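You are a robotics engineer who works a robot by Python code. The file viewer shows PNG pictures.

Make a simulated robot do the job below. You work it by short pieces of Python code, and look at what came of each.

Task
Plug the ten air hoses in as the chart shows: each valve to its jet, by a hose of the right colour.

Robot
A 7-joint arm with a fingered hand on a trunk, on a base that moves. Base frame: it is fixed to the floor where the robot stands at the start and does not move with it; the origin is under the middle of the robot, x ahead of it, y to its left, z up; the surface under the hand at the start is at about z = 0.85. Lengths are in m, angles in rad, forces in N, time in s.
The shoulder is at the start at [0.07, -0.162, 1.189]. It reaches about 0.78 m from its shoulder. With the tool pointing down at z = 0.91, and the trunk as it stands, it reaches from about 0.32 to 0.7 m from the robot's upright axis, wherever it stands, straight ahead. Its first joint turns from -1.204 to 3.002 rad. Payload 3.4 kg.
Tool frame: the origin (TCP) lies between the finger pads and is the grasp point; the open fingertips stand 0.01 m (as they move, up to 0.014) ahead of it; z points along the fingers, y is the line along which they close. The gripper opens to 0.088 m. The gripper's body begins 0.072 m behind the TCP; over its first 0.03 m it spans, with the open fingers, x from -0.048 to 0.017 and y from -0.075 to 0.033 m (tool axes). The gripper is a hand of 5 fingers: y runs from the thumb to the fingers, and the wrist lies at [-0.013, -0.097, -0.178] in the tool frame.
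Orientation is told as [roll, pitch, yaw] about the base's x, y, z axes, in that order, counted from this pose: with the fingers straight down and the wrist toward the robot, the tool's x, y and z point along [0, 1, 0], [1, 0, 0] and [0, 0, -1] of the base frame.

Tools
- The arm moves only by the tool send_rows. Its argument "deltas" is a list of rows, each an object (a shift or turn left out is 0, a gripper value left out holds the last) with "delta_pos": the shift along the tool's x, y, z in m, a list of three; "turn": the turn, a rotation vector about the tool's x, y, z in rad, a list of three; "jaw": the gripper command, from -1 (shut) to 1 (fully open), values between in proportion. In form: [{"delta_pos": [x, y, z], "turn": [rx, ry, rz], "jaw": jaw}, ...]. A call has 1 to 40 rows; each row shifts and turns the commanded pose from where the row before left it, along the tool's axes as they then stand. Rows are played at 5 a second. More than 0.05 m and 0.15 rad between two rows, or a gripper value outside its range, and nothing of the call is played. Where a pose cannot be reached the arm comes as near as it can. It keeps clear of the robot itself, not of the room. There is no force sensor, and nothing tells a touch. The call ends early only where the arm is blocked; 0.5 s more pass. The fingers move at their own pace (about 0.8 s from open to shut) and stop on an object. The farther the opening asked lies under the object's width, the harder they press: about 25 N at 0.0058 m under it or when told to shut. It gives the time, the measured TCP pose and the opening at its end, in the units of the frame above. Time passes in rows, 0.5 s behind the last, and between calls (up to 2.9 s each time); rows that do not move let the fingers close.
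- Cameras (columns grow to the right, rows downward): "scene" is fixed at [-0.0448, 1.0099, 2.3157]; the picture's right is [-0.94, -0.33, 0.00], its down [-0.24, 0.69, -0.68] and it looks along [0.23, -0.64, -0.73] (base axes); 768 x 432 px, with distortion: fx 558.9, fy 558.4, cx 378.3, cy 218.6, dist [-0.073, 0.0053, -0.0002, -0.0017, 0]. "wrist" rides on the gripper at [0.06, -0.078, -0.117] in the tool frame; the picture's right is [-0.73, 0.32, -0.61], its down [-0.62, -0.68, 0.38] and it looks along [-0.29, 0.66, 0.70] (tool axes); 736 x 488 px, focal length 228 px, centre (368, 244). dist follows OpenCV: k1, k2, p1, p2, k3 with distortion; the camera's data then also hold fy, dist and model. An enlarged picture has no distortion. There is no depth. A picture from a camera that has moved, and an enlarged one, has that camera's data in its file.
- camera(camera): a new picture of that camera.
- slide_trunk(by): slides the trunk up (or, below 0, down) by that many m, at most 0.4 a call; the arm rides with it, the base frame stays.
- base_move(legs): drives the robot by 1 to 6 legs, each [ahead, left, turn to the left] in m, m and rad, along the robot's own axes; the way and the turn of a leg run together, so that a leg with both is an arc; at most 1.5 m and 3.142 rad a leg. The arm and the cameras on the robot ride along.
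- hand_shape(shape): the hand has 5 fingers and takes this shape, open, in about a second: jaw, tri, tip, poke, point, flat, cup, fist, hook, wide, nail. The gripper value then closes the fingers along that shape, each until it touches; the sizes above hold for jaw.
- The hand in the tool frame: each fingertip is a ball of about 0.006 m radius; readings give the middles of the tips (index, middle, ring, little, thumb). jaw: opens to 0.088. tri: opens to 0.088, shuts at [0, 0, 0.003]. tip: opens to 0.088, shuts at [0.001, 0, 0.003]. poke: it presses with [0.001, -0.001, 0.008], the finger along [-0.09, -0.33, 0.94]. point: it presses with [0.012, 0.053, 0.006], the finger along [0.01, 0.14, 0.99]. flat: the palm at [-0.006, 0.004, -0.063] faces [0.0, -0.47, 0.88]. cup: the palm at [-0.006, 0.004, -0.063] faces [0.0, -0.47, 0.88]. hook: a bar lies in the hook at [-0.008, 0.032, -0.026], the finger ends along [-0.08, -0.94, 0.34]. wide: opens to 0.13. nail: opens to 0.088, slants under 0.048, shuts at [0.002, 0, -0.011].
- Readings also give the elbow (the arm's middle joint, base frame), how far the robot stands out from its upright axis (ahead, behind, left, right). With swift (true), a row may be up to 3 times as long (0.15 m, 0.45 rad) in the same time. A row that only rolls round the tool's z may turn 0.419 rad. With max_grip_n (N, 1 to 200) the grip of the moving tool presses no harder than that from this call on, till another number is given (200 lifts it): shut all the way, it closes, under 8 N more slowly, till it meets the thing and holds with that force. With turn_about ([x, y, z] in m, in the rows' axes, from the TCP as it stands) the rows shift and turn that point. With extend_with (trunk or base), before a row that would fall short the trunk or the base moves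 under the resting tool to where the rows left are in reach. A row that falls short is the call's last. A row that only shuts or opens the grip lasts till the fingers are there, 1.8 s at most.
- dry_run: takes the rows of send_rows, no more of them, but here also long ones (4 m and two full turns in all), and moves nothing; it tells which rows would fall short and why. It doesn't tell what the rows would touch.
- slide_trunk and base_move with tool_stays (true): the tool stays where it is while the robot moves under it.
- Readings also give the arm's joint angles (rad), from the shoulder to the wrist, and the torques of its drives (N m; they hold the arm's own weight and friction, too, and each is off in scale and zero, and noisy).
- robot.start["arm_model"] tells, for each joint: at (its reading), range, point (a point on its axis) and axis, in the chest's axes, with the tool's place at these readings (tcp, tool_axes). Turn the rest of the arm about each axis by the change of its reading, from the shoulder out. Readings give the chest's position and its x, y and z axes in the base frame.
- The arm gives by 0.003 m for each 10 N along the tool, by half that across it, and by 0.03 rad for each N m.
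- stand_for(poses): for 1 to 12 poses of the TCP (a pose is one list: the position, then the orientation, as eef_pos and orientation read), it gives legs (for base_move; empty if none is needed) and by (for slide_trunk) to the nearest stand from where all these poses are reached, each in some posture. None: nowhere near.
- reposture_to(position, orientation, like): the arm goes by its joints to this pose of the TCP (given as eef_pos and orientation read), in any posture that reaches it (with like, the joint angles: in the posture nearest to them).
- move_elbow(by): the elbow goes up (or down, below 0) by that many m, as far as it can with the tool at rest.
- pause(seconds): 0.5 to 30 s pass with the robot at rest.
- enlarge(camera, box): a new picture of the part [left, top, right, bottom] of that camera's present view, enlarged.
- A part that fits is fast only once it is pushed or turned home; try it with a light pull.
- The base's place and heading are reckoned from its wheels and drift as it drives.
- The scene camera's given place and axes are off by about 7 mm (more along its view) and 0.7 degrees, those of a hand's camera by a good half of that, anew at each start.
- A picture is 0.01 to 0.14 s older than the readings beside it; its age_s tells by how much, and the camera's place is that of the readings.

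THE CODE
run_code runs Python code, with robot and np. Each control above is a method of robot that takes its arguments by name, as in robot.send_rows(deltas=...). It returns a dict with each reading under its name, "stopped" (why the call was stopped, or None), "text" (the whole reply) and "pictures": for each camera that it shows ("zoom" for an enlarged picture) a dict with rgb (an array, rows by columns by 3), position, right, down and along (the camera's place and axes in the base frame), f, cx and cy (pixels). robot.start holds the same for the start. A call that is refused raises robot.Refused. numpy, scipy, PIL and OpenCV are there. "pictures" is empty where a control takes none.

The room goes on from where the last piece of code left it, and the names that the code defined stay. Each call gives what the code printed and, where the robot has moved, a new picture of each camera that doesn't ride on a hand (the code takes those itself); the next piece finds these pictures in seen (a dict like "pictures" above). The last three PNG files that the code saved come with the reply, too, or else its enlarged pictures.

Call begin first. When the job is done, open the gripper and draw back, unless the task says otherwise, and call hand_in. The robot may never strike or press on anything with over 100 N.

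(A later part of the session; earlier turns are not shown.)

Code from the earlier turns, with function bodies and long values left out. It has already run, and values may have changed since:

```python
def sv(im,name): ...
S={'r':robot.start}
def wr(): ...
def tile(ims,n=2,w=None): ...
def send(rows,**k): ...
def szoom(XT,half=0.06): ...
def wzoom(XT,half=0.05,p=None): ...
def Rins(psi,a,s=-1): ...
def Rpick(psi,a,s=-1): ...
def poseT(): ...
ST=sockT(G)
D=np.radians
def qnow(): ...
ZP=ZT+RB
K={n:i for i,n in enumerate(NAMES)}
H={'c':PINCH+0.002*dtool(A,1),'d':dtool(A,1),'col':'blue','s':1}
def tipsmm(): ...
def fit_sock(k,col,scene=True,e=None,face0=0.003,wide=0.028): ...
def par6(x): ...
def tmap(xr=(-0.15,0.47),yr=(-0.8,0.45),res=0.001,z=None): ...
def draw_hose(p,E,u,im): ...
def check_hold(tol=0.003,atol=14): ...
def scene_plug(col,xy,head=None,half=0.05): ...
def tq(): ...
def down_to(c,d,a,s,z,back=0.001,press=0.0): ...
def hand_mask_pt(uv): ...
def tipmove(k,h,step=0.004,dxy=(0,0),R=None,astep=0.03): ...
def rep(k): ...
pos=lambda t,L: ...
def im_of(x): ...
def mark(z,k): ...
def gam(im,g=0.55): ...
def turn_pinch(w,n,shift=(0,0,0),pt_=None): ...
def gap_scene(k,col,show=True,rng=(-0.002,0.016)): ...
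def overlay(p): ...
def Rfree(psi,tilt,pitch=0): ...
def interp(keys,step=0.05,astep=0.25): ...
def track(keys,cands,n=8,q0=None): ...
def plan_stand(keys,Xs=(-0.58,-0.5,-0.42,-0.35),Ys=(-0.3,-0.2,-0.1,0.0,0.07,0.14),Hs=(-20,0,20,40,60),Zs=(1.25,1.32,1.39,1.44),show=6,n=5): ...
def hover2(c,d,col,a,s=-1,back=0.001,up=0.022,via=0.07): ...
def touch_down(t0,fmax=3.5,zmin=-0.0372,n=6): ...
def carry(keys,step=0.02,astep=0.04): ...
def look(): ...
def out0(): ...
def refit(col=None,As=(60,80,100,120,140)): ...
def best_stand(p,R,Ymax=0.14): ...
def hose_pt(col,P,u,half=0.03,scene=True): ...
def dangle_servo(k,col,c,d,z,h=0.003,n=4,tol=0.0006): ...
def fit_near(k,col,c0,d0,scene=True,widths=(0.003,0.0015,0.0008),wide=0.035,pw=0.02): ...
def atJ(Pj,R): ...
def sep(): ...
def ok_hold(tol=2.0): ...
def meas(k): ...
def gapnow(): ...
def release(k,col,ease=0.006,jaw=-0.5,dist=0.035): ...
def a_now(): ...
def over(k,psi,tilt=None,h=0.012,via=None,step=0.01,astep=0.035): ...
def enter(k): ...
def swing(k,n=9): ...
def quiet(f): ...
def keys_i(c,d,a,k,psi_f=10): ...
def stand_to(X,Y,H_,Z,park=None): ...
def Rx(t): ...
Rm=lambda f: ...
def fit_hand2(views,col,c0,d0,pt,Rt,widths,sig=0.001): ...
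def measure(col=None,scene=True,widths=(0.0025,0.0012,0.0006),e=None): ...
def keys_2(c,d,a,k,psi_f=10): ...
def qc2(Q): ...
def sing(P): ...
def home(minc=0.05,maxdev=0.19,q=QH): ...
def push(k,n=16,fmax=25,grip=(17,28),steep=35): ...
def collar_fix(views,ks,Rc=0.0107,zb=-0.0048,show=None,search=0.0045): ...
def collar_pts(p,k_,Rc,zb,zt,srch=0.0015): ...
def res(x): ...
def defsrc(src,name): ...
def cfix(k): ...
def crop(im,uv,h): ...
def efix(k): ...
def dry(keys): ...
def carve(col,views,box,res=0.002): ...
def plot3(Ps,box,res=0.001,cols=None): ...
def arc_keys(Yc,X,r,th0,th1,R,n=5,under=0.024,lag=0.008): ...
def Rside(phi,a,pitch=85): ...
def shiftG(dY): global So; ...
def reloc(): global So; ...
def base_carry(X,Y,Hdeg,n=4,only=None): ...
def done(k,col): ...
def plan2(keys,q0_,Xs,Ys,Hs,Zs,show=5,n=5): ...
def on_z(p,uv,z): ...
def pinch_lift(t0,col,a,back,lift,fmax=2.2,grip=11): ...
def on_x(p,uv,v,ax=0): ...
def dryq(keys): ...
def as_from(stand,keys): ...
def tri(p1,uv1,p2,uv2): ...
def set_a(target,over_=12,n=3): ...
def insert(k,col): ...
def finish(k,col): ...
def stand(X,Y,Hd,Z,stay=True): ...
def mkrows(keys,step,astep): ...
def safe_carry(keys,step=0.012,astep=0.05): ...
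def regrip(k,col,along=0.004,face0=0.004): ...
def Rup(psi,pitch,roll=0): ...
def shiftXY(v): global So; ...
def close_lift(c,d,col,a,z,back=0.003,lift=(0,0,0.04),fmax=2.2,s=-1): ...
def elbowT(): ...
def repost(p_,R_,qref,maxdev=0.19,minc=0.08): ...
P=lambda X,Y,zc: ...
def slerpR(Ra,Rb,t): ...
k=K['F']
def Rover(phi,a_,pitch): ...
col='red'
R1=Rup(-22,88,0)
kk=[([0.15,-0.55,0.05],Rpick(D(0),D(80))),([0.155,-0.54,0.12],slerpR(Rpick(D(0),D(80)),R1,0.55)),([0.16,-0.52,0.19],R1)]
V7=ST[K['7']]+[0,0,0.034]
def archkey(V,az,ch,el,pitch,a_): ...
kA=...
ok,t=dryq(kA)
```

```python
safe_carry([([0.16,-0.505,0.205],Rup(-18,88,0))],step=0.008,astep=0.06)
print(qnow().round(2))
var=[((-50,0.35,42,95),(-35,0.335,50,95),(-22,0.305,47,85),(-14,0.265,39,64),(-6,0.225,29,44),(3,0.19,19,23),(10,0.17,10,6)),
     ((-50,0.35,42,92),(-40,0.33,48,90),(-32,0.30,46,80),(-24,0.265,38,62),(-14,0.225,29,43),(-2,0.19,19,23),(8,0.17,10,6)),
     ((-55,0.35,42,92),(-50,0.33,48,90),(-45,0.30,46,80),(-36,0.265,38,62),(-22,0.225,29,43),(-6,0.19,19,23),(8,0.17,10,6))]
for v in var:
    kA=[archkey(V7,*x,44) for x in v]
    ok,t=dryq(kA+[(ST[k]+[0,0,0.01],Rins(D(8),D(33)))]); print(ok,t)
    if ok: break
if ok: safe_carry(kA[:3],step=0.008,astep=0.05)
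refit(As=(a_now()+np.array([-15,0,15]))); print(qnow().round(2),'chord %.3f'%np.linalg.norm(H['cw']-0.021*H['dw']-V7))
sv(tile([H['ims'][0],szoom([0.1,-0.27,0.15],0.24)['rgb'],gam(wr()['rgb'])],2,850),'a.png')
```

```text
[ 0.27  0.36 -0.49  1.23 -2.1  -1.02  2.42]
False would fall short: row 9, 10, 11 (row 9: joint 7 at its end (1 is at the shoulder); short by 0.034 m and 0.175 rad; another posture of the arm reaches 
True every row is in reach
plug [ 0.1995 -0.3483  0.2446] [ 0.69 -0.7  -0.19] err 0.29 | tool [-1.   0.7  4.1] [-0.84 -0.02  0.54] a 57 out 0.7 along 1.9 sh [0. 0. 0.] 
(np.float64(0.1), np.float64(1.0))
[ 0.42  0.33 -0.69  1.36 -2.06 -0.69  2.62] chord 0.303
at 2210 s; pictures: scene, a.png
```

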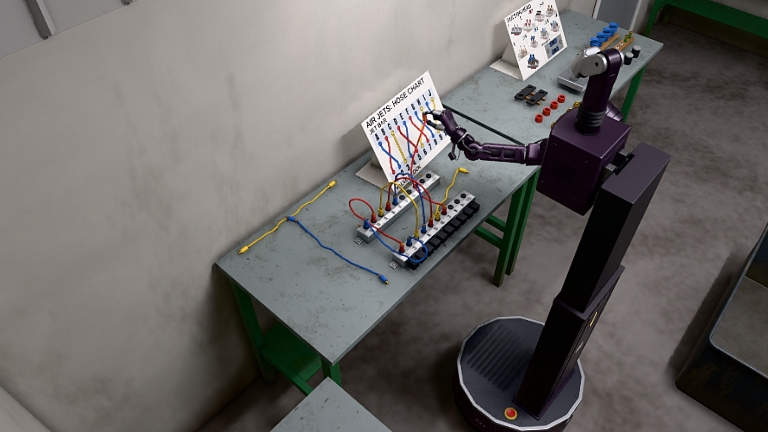

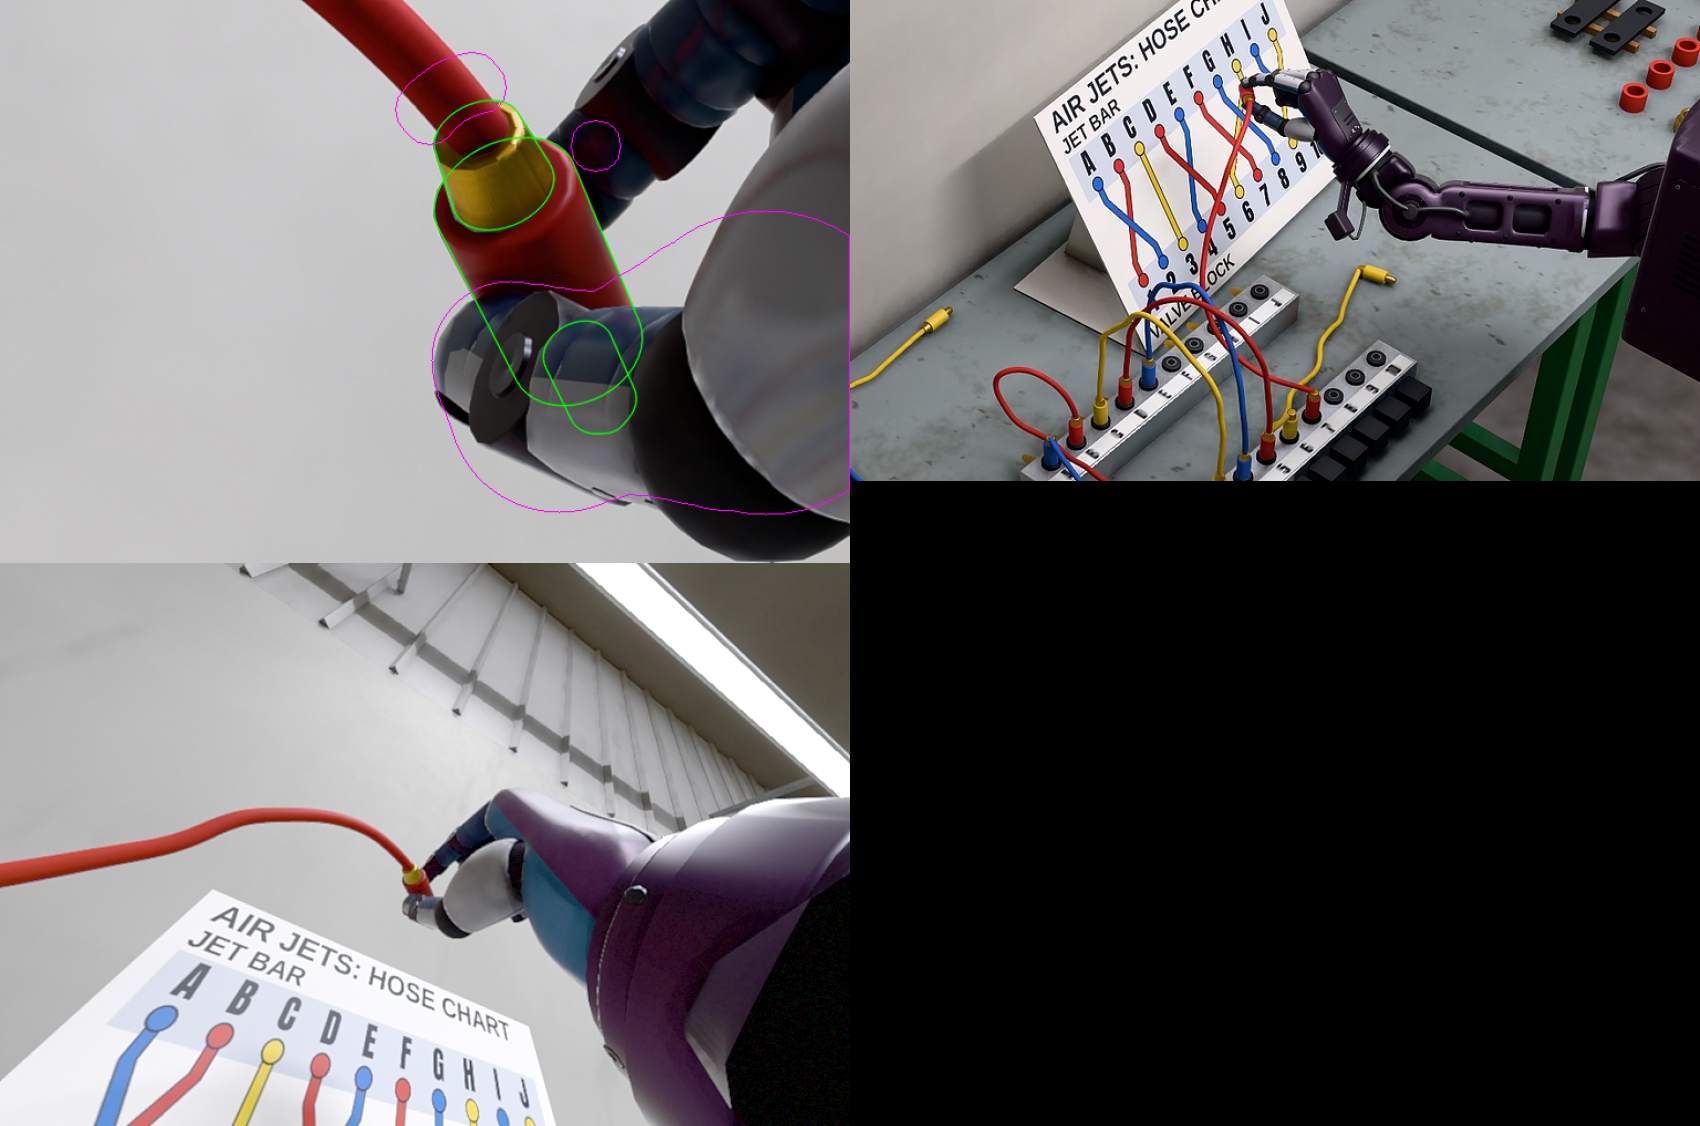

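```python
send([{'jaw':-1}],max_grip_n=16)
kB=[([0.20,-0.325,0.185],Rover(-48,52,58)),([0.185,-0.29,0.125],Rover(-42,50,32))]
kC=[([0.168,-0.245,0.075],Rover(-36,50,12)),(ST[k]+[0,-0.012,0.048],Rover(-30,50,2)),(ST[k]+[0,0,0.01],Rins(D(-30),D(33)))]
ok,t=dryq(kB+kC); print(ok,t)
if ok: safe_carry(kB,step=0.008,astep=0.05)
refit(As=(a_now()+np.array([-15,0,15]))); print(qnow().round(2),tipsmm())
sv(tile([H['ims'][0],szoom([0.1,-0.25,0.08],0.2)['rgb'],gam(wr()['rgb'])],2,850),'a.png')
```

```text
True every row is in reach
plug [ 0.187  -0.2917  0.1224] [ 0.1  -0.55 -0.83] err 0.24 | tool [-0.9 -0.1  3.3] [-0.93 -0.07  0.35] a 70 out 0.3 along 1.4 sh [0. 0. 0.] 
(np.float64(0.4), np.float64(1.5))
[ 0.31  0.06 -0.54  1.36 -1.11 -0.59  2.06] [[-0.5, 10.5, 3.6], [-7.1, -1.9, -48.9], [0.4, -10.9, 2.1]]
at 2215 s; pictures: scene, a.png
```

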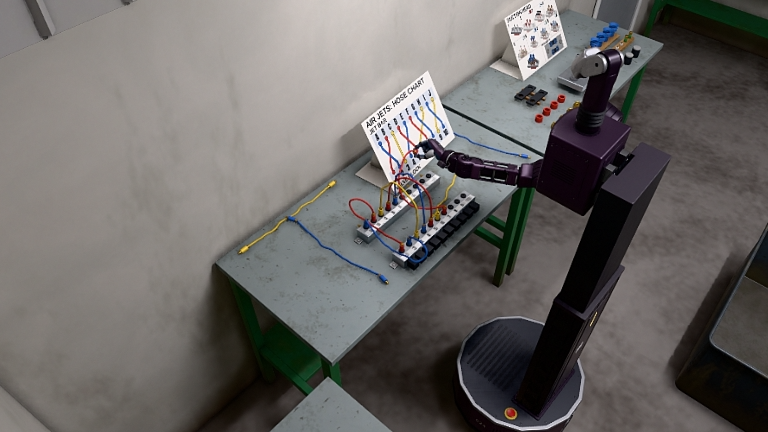

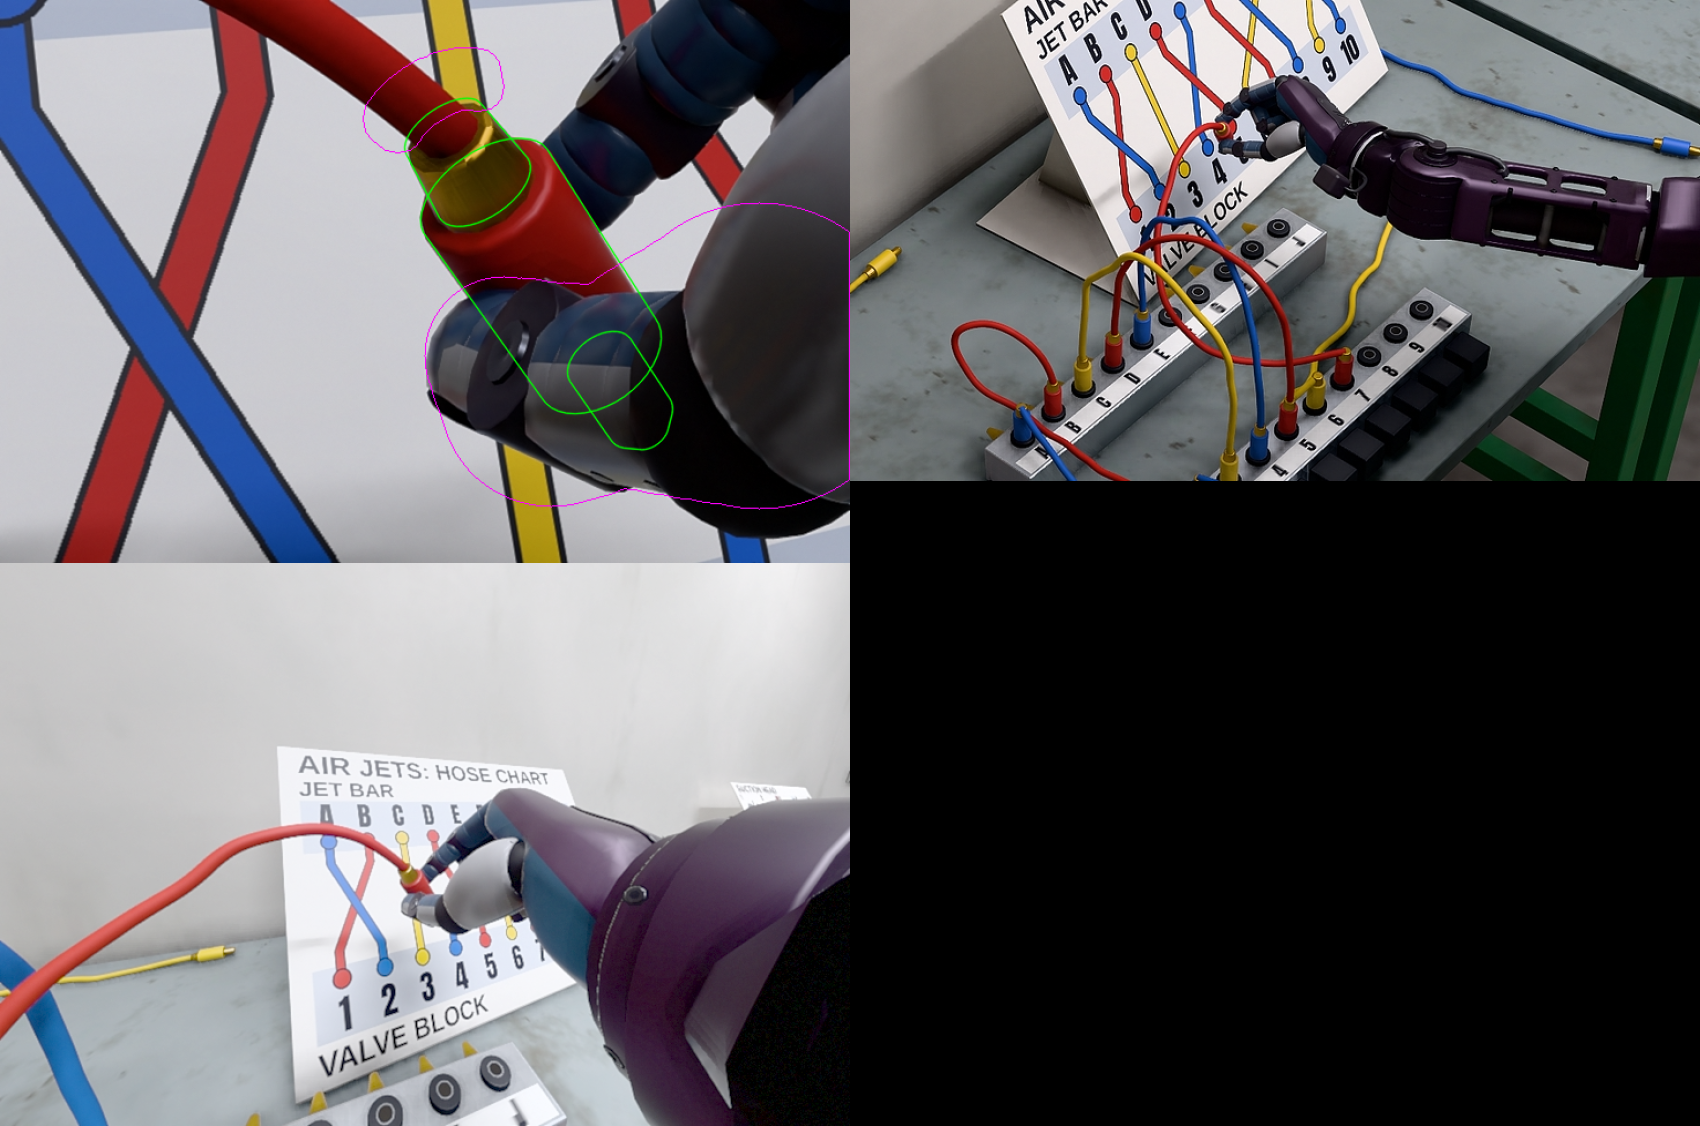

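```python
send([{'jaw':-1}],max_grip_n=20)
kC=[([0.168,-0.25,0.075],Rover(-44,52,12)),(ST[k]+[0.003,-0.012,0.042],Rover(-38,54,0))]
ok,t=dryq(kC+[(ST[k]+[0,0,0.01],Rins(D(-35),D(33)))]); print(ok,t)
if ok: safe_carry(kC,step=0.008,astep=0.05)
refit(As=(a_now()+np.array([-15,0,15]))); print(qnow().round(2),tipsmm())
meas(k)
sv(tile(H['ims'][:2]+[szoom([0.1,-0.2,0.06],0.18)['rgb'],gam(wr()['rgb'])],2,850),'a.png')
```

```text
True every row is in reach
plug [ 0.1619 -0.2005  0.0369] [-0.19 -0.17 -0.97] err 0.22 | tool [-1.1  0.6  3.6] [-0.93 -0.04  0.37] a 68 out 0.5 along 1.7 sh [0. 0. 0.] 
(np.float64(-0.1), np.float64(1.0))
[ 0.4  -0.01 -0.7   1.11 -0.6  -0.56  2.15] [[-0.3, 11.0, 4.2], [-7.1, -1.9, -48.9], [-0.5, -10.7, 2.0]]
plug [ 0.1635 -0.2007  0.0379] [-0.12 -0.16 -0.98] err 0.24 | tool [-0.8  0.9  3.8] [-0.91  0.    0.41] a 66 out 0.8 along 1.5 sh [-0. -0. -0.] e
   tip ball [  2.  -15.4  16.9] tilt 11.5 gap 25.2 tips [[-0.3, 11.0, 4.2], [-0.5, -10.7, 2.0]]
at 2220 s; pictures: scene, a.png
```

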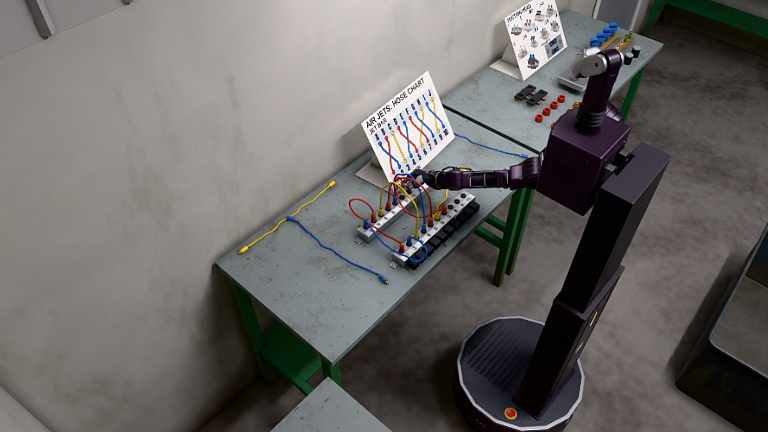

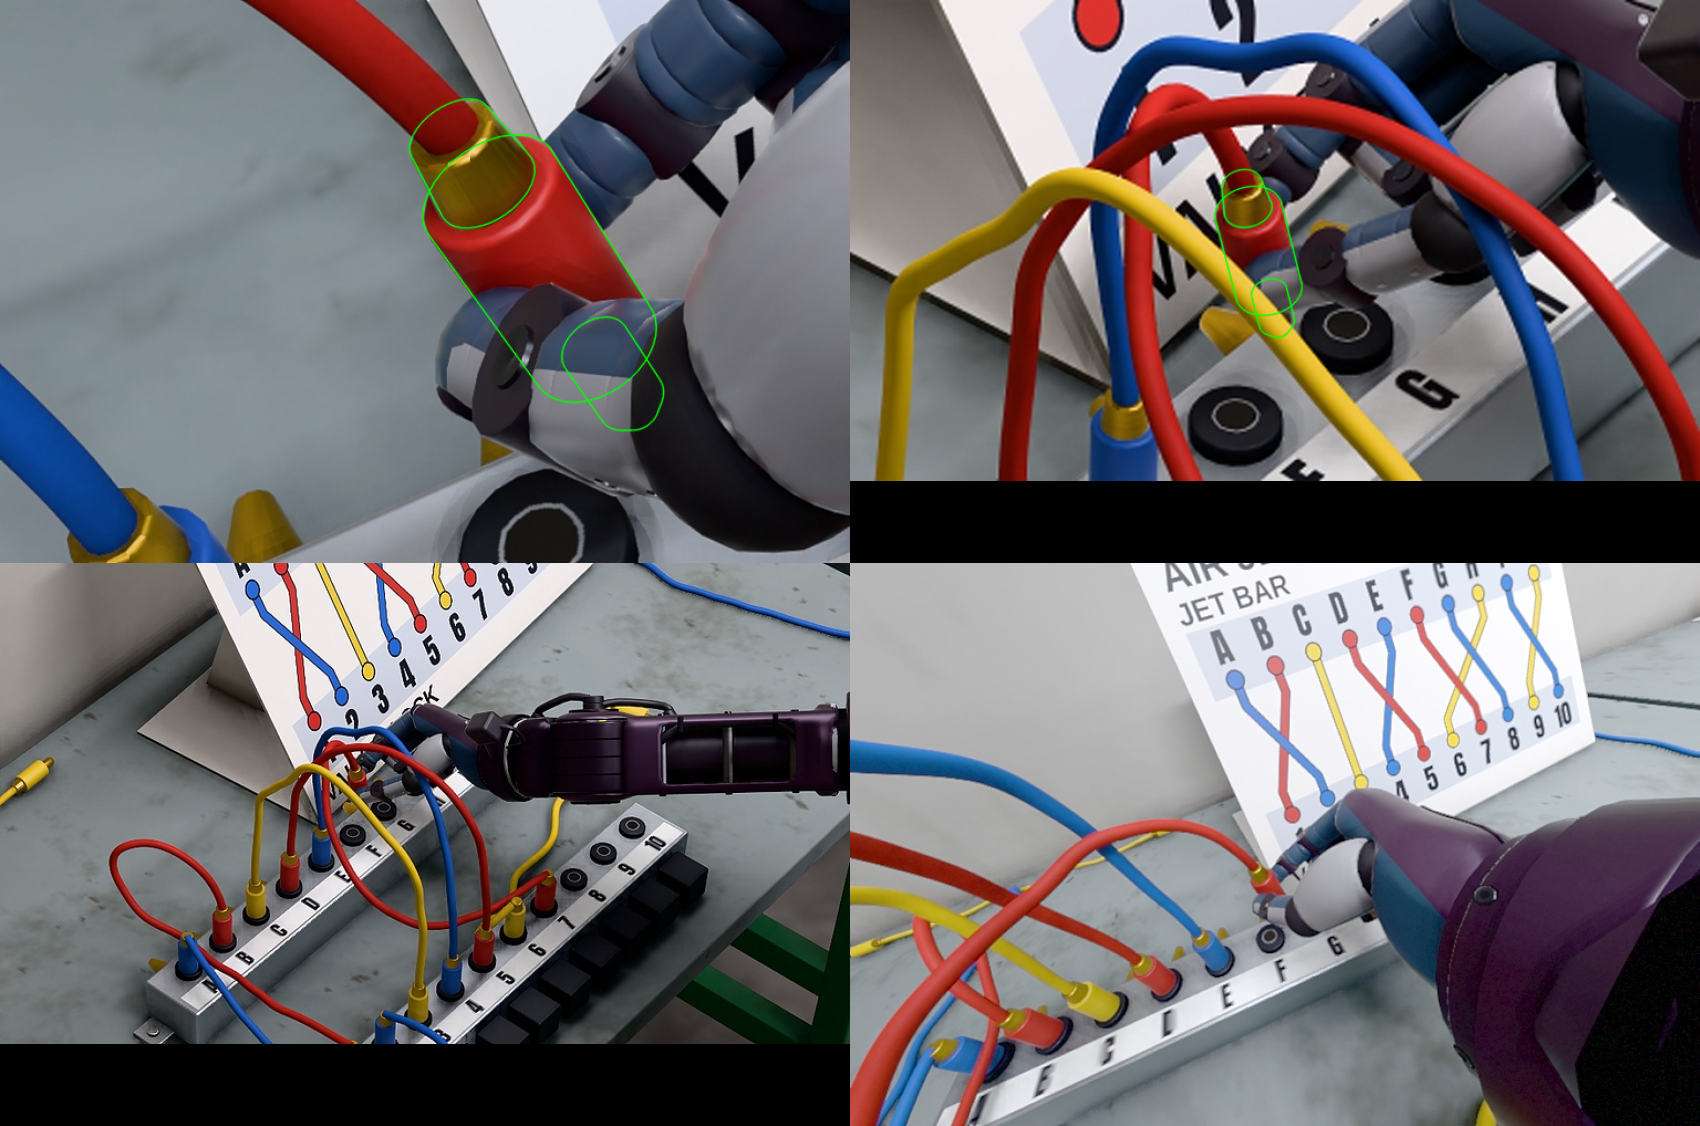

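```python
S['h0']=0.0075
try: ok=insert(k,col); print(ok)
except Exception as e: print('ERR',e)
sv(tile(H['ims'][:2],2,800),'a.png')
```

```text
plug [ 0.1631 -0.1851  0.0297] [-0.09 -0.14 -0.99] err 0.30 | tool [-0.7  1.   3.9] [-0.9   0.01  0.44] a 64 out 0.8 along 1.5 sh [-0.1 -0.5 -0.2] e
   tip ball [2.2 0.6 8.5] tilt 9.5 gap 16.9 tips [[-0.3, 11.0, 4.2], [-0.5, -10.7, 2.0]]
plug [ 0.1612 -0.1848  0.0279] [-0.09 -0.14 -0.99] err 0.36 | tool [-0.6  0.9  3.7] [-0.9   0.02  0.44] a 64 out 0.7 along 1.3 sh [-0.  -0.6 -0.5] e
   tip ball [0.4 0.8 6.8] tilt 9.7 gap 15.1 tips [[-0.3, 11.0, 4.2], [-0.5, -10.7, 2.0]]
plug [ 0.1608 -0.1853  0.0227] [-0.03 -0.15 -0.99] err 0.41 | tool [0.2 1.1 3.6] [-0.88  0.07  0.46] a 62 out 0.9 along 0.7 sh [-0.1 -0.4 -0.7] e
   tip ball [1.3 0.1 1.5] tilt 8.9 gap 9.9 tips [[-0.3, 11.0, 4.2], [0.6, -10.7, 1.8]]
fz 3.8
plug [ 0.1594 -0.1869  0.0232] [ 0.05 -0.09 -0.99] err 0.41 | tool [0.7 0.5 3.5] [-0.83  0.1   0.55] a 57 out 1.1 along 0.3 sh [ 0.2  0.  -0.8] e
   tip ball [ 1.5 -0.2  1.8] tilt 6.0 gap 10.3 tips [[0.8, 11.1, 2.7], [0.6, -10.7, 1.8]]
fz 1.1
plug [ 0.1587 -0.1884  0.0227] [ 0.04 -0.03 -1.  ] err 0.38 | tool [1.1 0.4 3.6] [-0.81  0.05  0.59] a 54 out 1.3 along 0.0 sh [ 0.  -0.2 -0.4] e
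   tip ball [ 0.7 -0.3  1.2] tilt 2.9 gap 9.7 tips [[0.9, 10.0, 2.3], [0.6, -10.7, 1.8]]
fz 3.9
not upright
False
at 2225 s; pictures: scene, a.png
```

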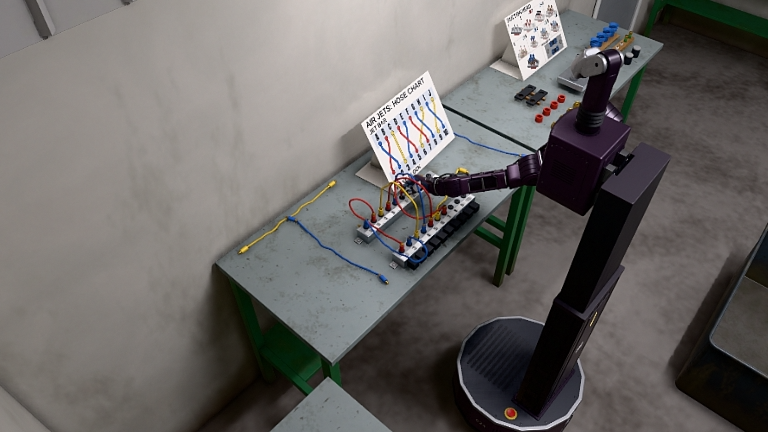

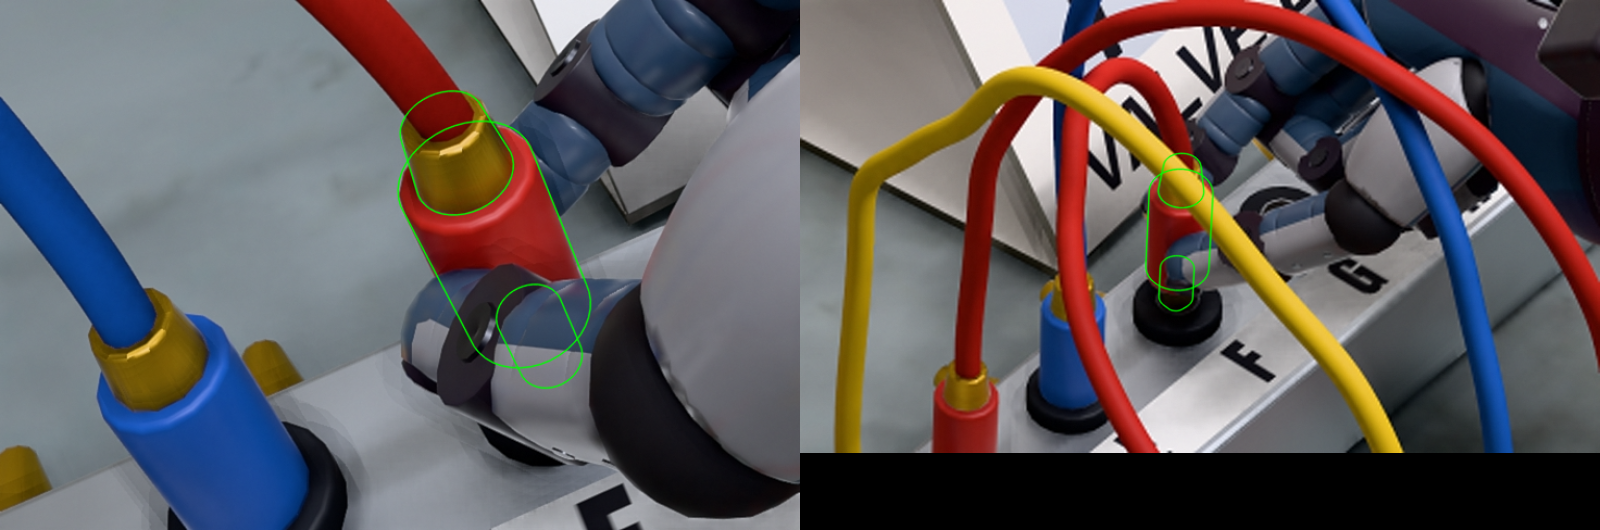

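```python
ok=push(k,steep=43); print(ok)
sv(tile(H['ims'][:2],2,800),'a.png')
```

```text
gap 8.4 top [-0.1 -0.2] [0.027 0.005] out 0.6 along 0.6 fz 5.1 tcp z 0.0219 hand 54 err 0.36
   gap 8.2 top [1.2 0.3] [ 0.05  -0.049] out 0.8 along -0.4 fz 6.5 tcp z 0.0202 hand 54 err 0.45
   gap 8.0 top [ 2.  -0.4] [ 0.071 -0.075] out 0.8 along -1.3 fz 7.3 tcp z 0.0195 hand 48 err 0.46
   gap 7.9 top [ 2.4 -0.7] [ 0.057 -0.078] out 1.3 along -1.5 fz 9.4 tcp z 0.0180 hand 43 err 0.43
   gap 6.8 top [ 2.  -1.2] [ 0.06  -0.069] out 1.4 along -1.4 fz 10.8 tcp z 0.0190 hand 43 err 0.41
   gap 6.8 top [ 1.9 -0.8] [ 0.057 -0.069] out 1.4 along -1.8 fz 11.9 tcp z 0.0186 hand 43 err 0.43
   gap 6.4 top [ 1.1 -0.7] [ 0.065 -0.039] out 1.6 along -2.2 fz 13.3 tcp z 0.0178 hand 43 err 0.44
   gap 6.4 top [ 0.9 -0.6] [ 0.1   -0.042] out 1.3 along -2.8 fz 16.0 tcp z 0.0172 hand 43 err 0.47
   gap 3.6 top [ 0.8 -0.3] [ 0.141 -0.041] out 1.4 along -3.3 fz 12.7 tcp z 0.0128 hand 43 err 0.49
   gap 3.5 top [ 0.7 -0. ] [ 0.138 -0.05 ] out 1.3 along -3.4 fz 14.5 tcp z 0.0125 hand 43 err 0.49
   gap 3.6 top [0.6 0. ] [ 0.14  -0.047] out 1.3 along -3.9 fz 15.7 tcp z 0.0123 hand 43 err 0.48
   gap 3.4 top [ 0.8 -0.2] [ 0.138 -0.045] out 1.3 along -3.9 fz 17.4 tcp z 0.0116 hand 43 err 0.48
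   gap 2.8 top [0.7 0.1] [ 0.109 -0.06 ] out 1.0 along -3.4 fz 17.3 tcp z 0.0116 hand 44 err 0.47
   gap 2.5 top [ 1.  -0.1] [ 0.113 -0.066] out 1.0 along -3.4 fz 18.3 tcp z 0.0113 hand 43 err 0.47
   gap 1.7 top [ 1.  -0.5] [ 0.067 -0.082] out 0.8 along -3.0 fz 17.5 tcp z 0.0111 hand 43 err 0.40
   gap 1.3 top [ 1.  -0.5] [ 0.058 -0.073] out 1.0 along -3.2 fz 20.7 tcp z 0.0116 hand 43 err 0.40
   gap 1.4 top [ 0.7 -0.2] [ 0.054 -0.057] out 1.3 along -3.6 fz 19.8 tcp z 0.0114 hand 43 err 0.42
   gap 1.5 top [ 0.6 -0.1] [ 0.058 -0.056] out 1.2 along -3.8 fz 21.3 tcp z 0.0114 hand 43 err 0.43
   gap 1.3 top [ 0.5 -0.1] [ 0.052 -0.055] out 1.4 along -4.1 fz 22.6 tcp z 0.0107 hand 43 err 0.41
   gap 1.2 top [ 1.1 -0.9] [ 0.079 -0.092] out 1.4 along -4.1 fz 22.7 tcp z 0.0103 hand 43 err 0.40
   gap 1.8 top [ 0.6 -0.3] [ 0.062 -0.063] out 2.9 along -6.0 fz 19.4 tcp z 0.0090 hand 43 err 0.41
   gap 2.0 top [0.4 0.1] [ 0.076 -0.059] out 3.6 along -6.7 fz 21.2 tcp z 0.0083 hand 44 err 0.45
False
at 2238 s; pictures: scene, a.png
```

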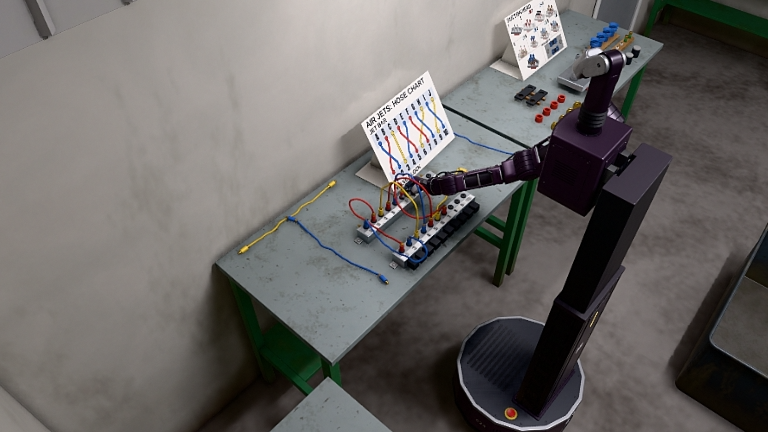

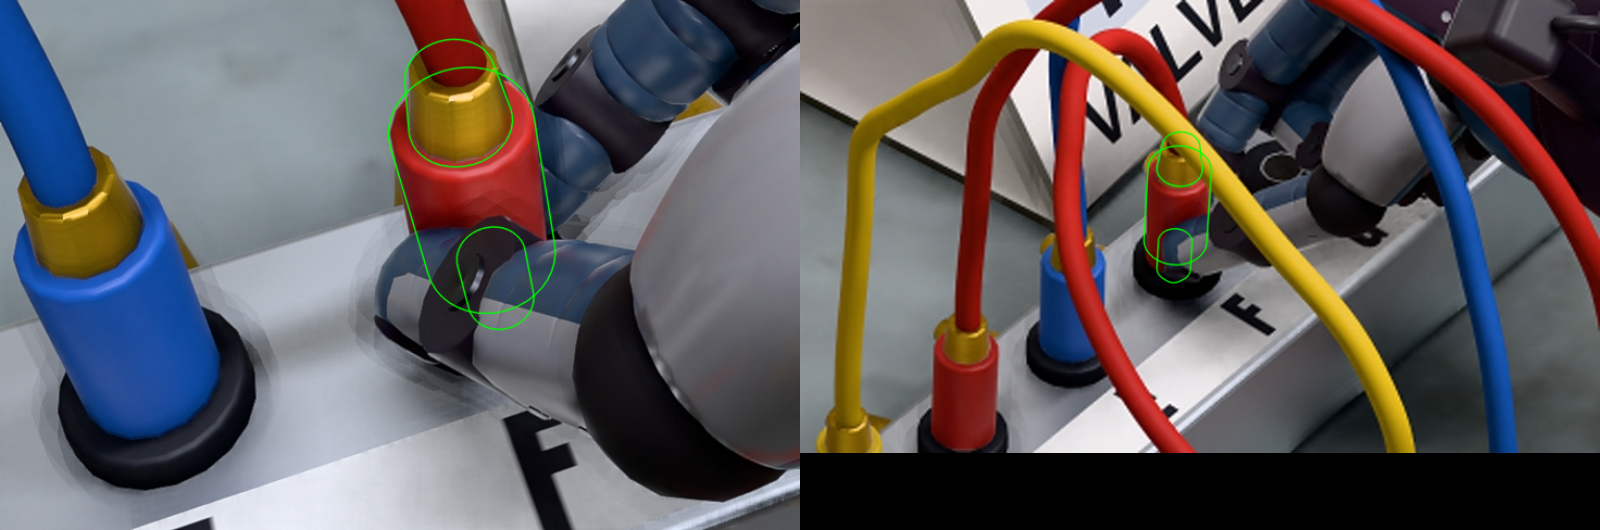

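```python
print(finish(k,col))
pt,Rt=poseT()
safe_carry([(ST[k]+[-0.01,-0.07,0.07],Rins(D(-5),D(40)))],step=0.012,astep=0.08)
g,c_,d_,im,vs=fit_sock(k,col,scene=False,e=efix(k),face0=0.0)
g2,c_,d_,im2,vs=fit_sock(K['E'],'blue',scene=False,e=efix(k),face0=0.0)
sv(tile(im+im2+[gam(wzoom(ST[k]+[0,0.03,0.015],0.06)['rgb'])],3,650),'b.png')
```

```text
fz 8.8
F gap -0.7 mm tilt [0.  0.4] xy [0.2 0.1] fit 0.35
F collar gap 1.6 score 0.97 dx 1
(np.float64(-0.0006654690869722546), np.float64(0.001599999999999999))
F gap 0.2 mm tilt [0.5 1.5] xy [0.  0.1] fit 0.37
E gap 0.2 mm tilt [2.2 3.1] xy [0.4 0.5] fit 0.43
at 2245 s; pictures: scene, a.png, b.png
```

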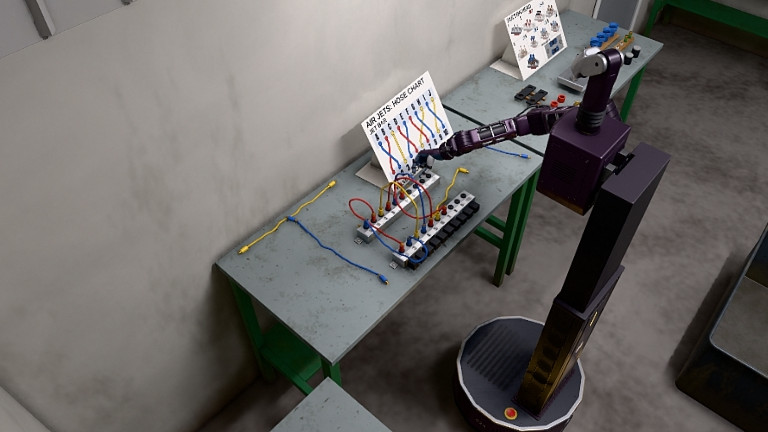

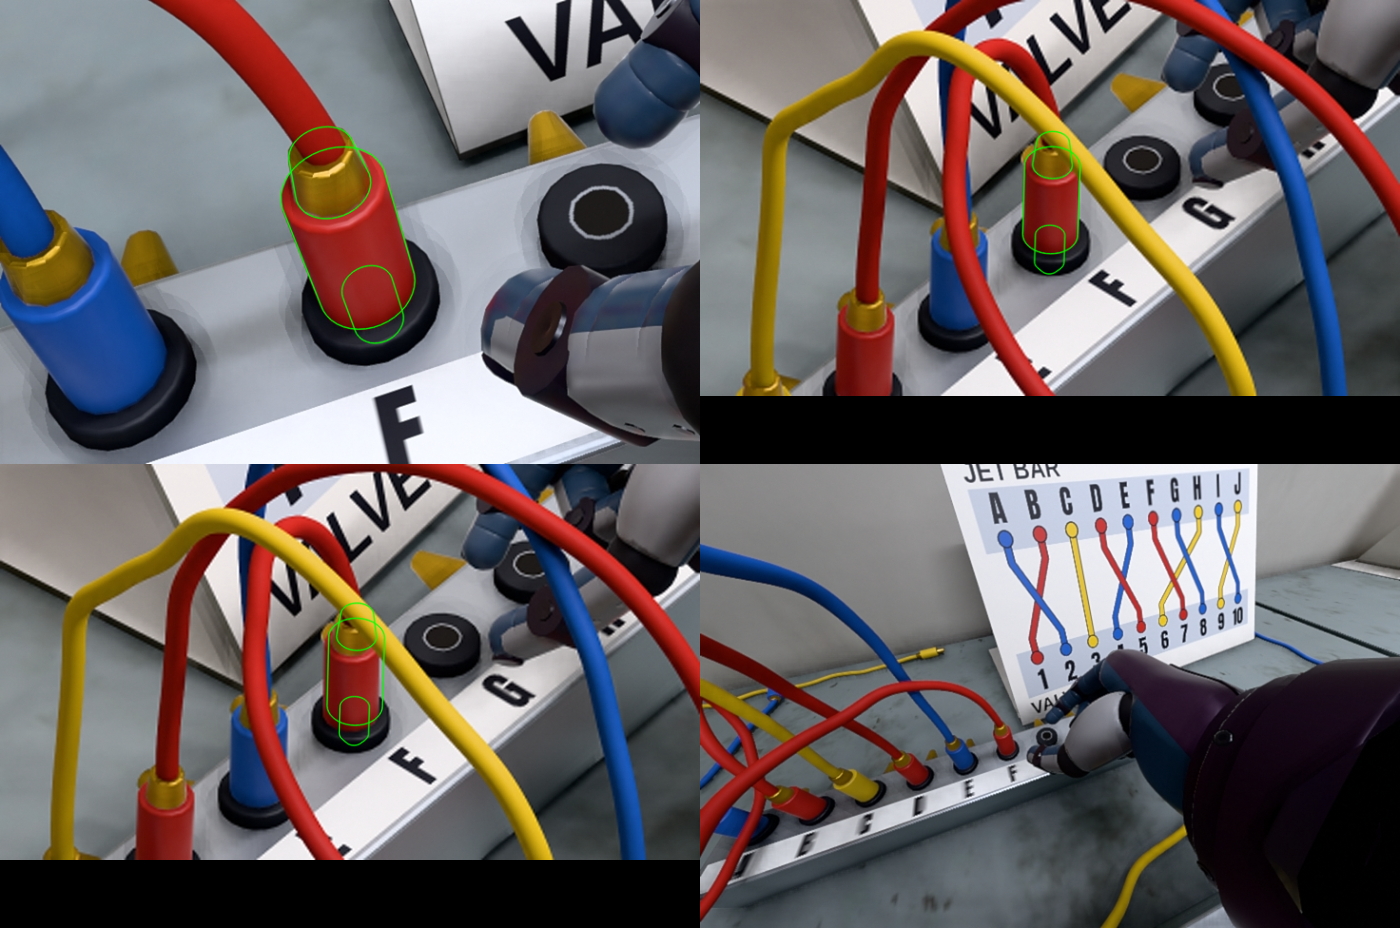

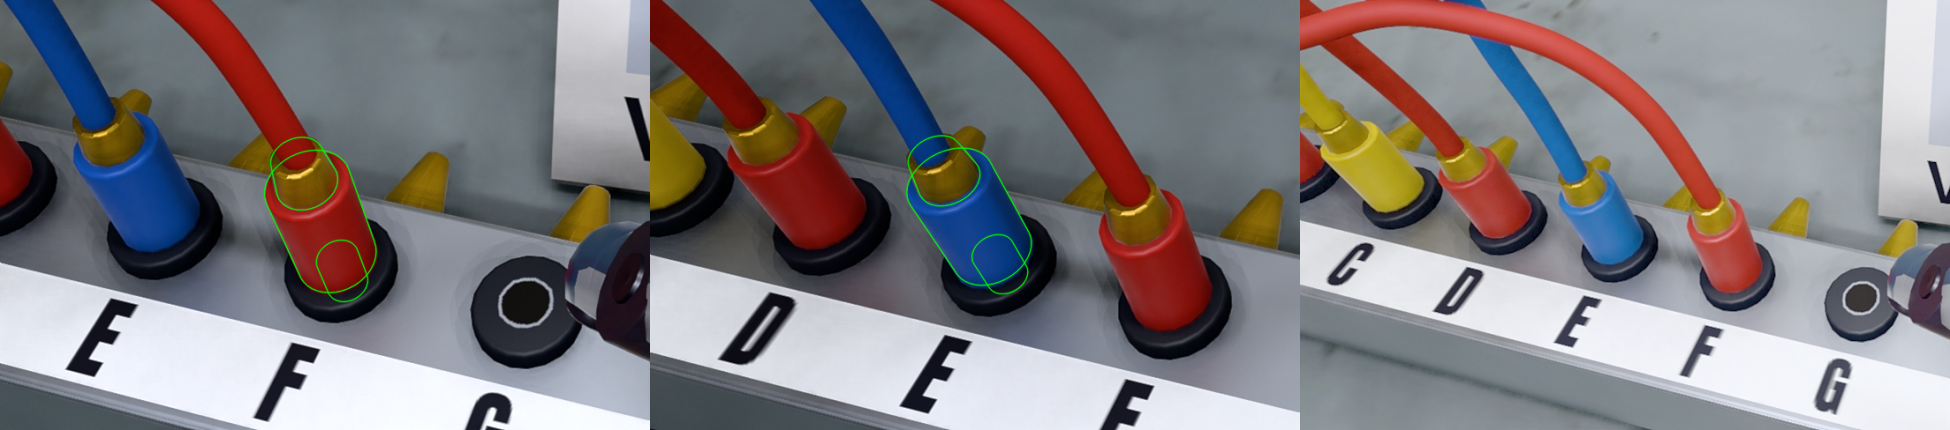

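```python
done(k,col)
kk=[([0.10,-0.40,0.16],Rins(D(0),D(10))),([0.03,-0.62,0.16],Rins(D(-10),D(0)))]
ok,t=dryq(kk); print(ok,t)
if ok: safe_carry(kk,step=0.025,astep=0.1)
print(qnow().round(2))
z=wzoom([-0.035,-0.71,ZP],0.06); w=wr()
sv(tile([gam(z['rgb']),gam(w['rgb']),gam(wzoom([0.3,-0.65,ZP],0.14)['rgb']),tmap(xr=(-0.12,0.47),yr=(-0.8,-0.1))],2,850),'a.png')
```

```text
True every row is in reach
[ 1.12  1.38 -1.55  1.92  0.71 -0.81  1.1 ]
at 2249 s; pictures: scene, a.png
```

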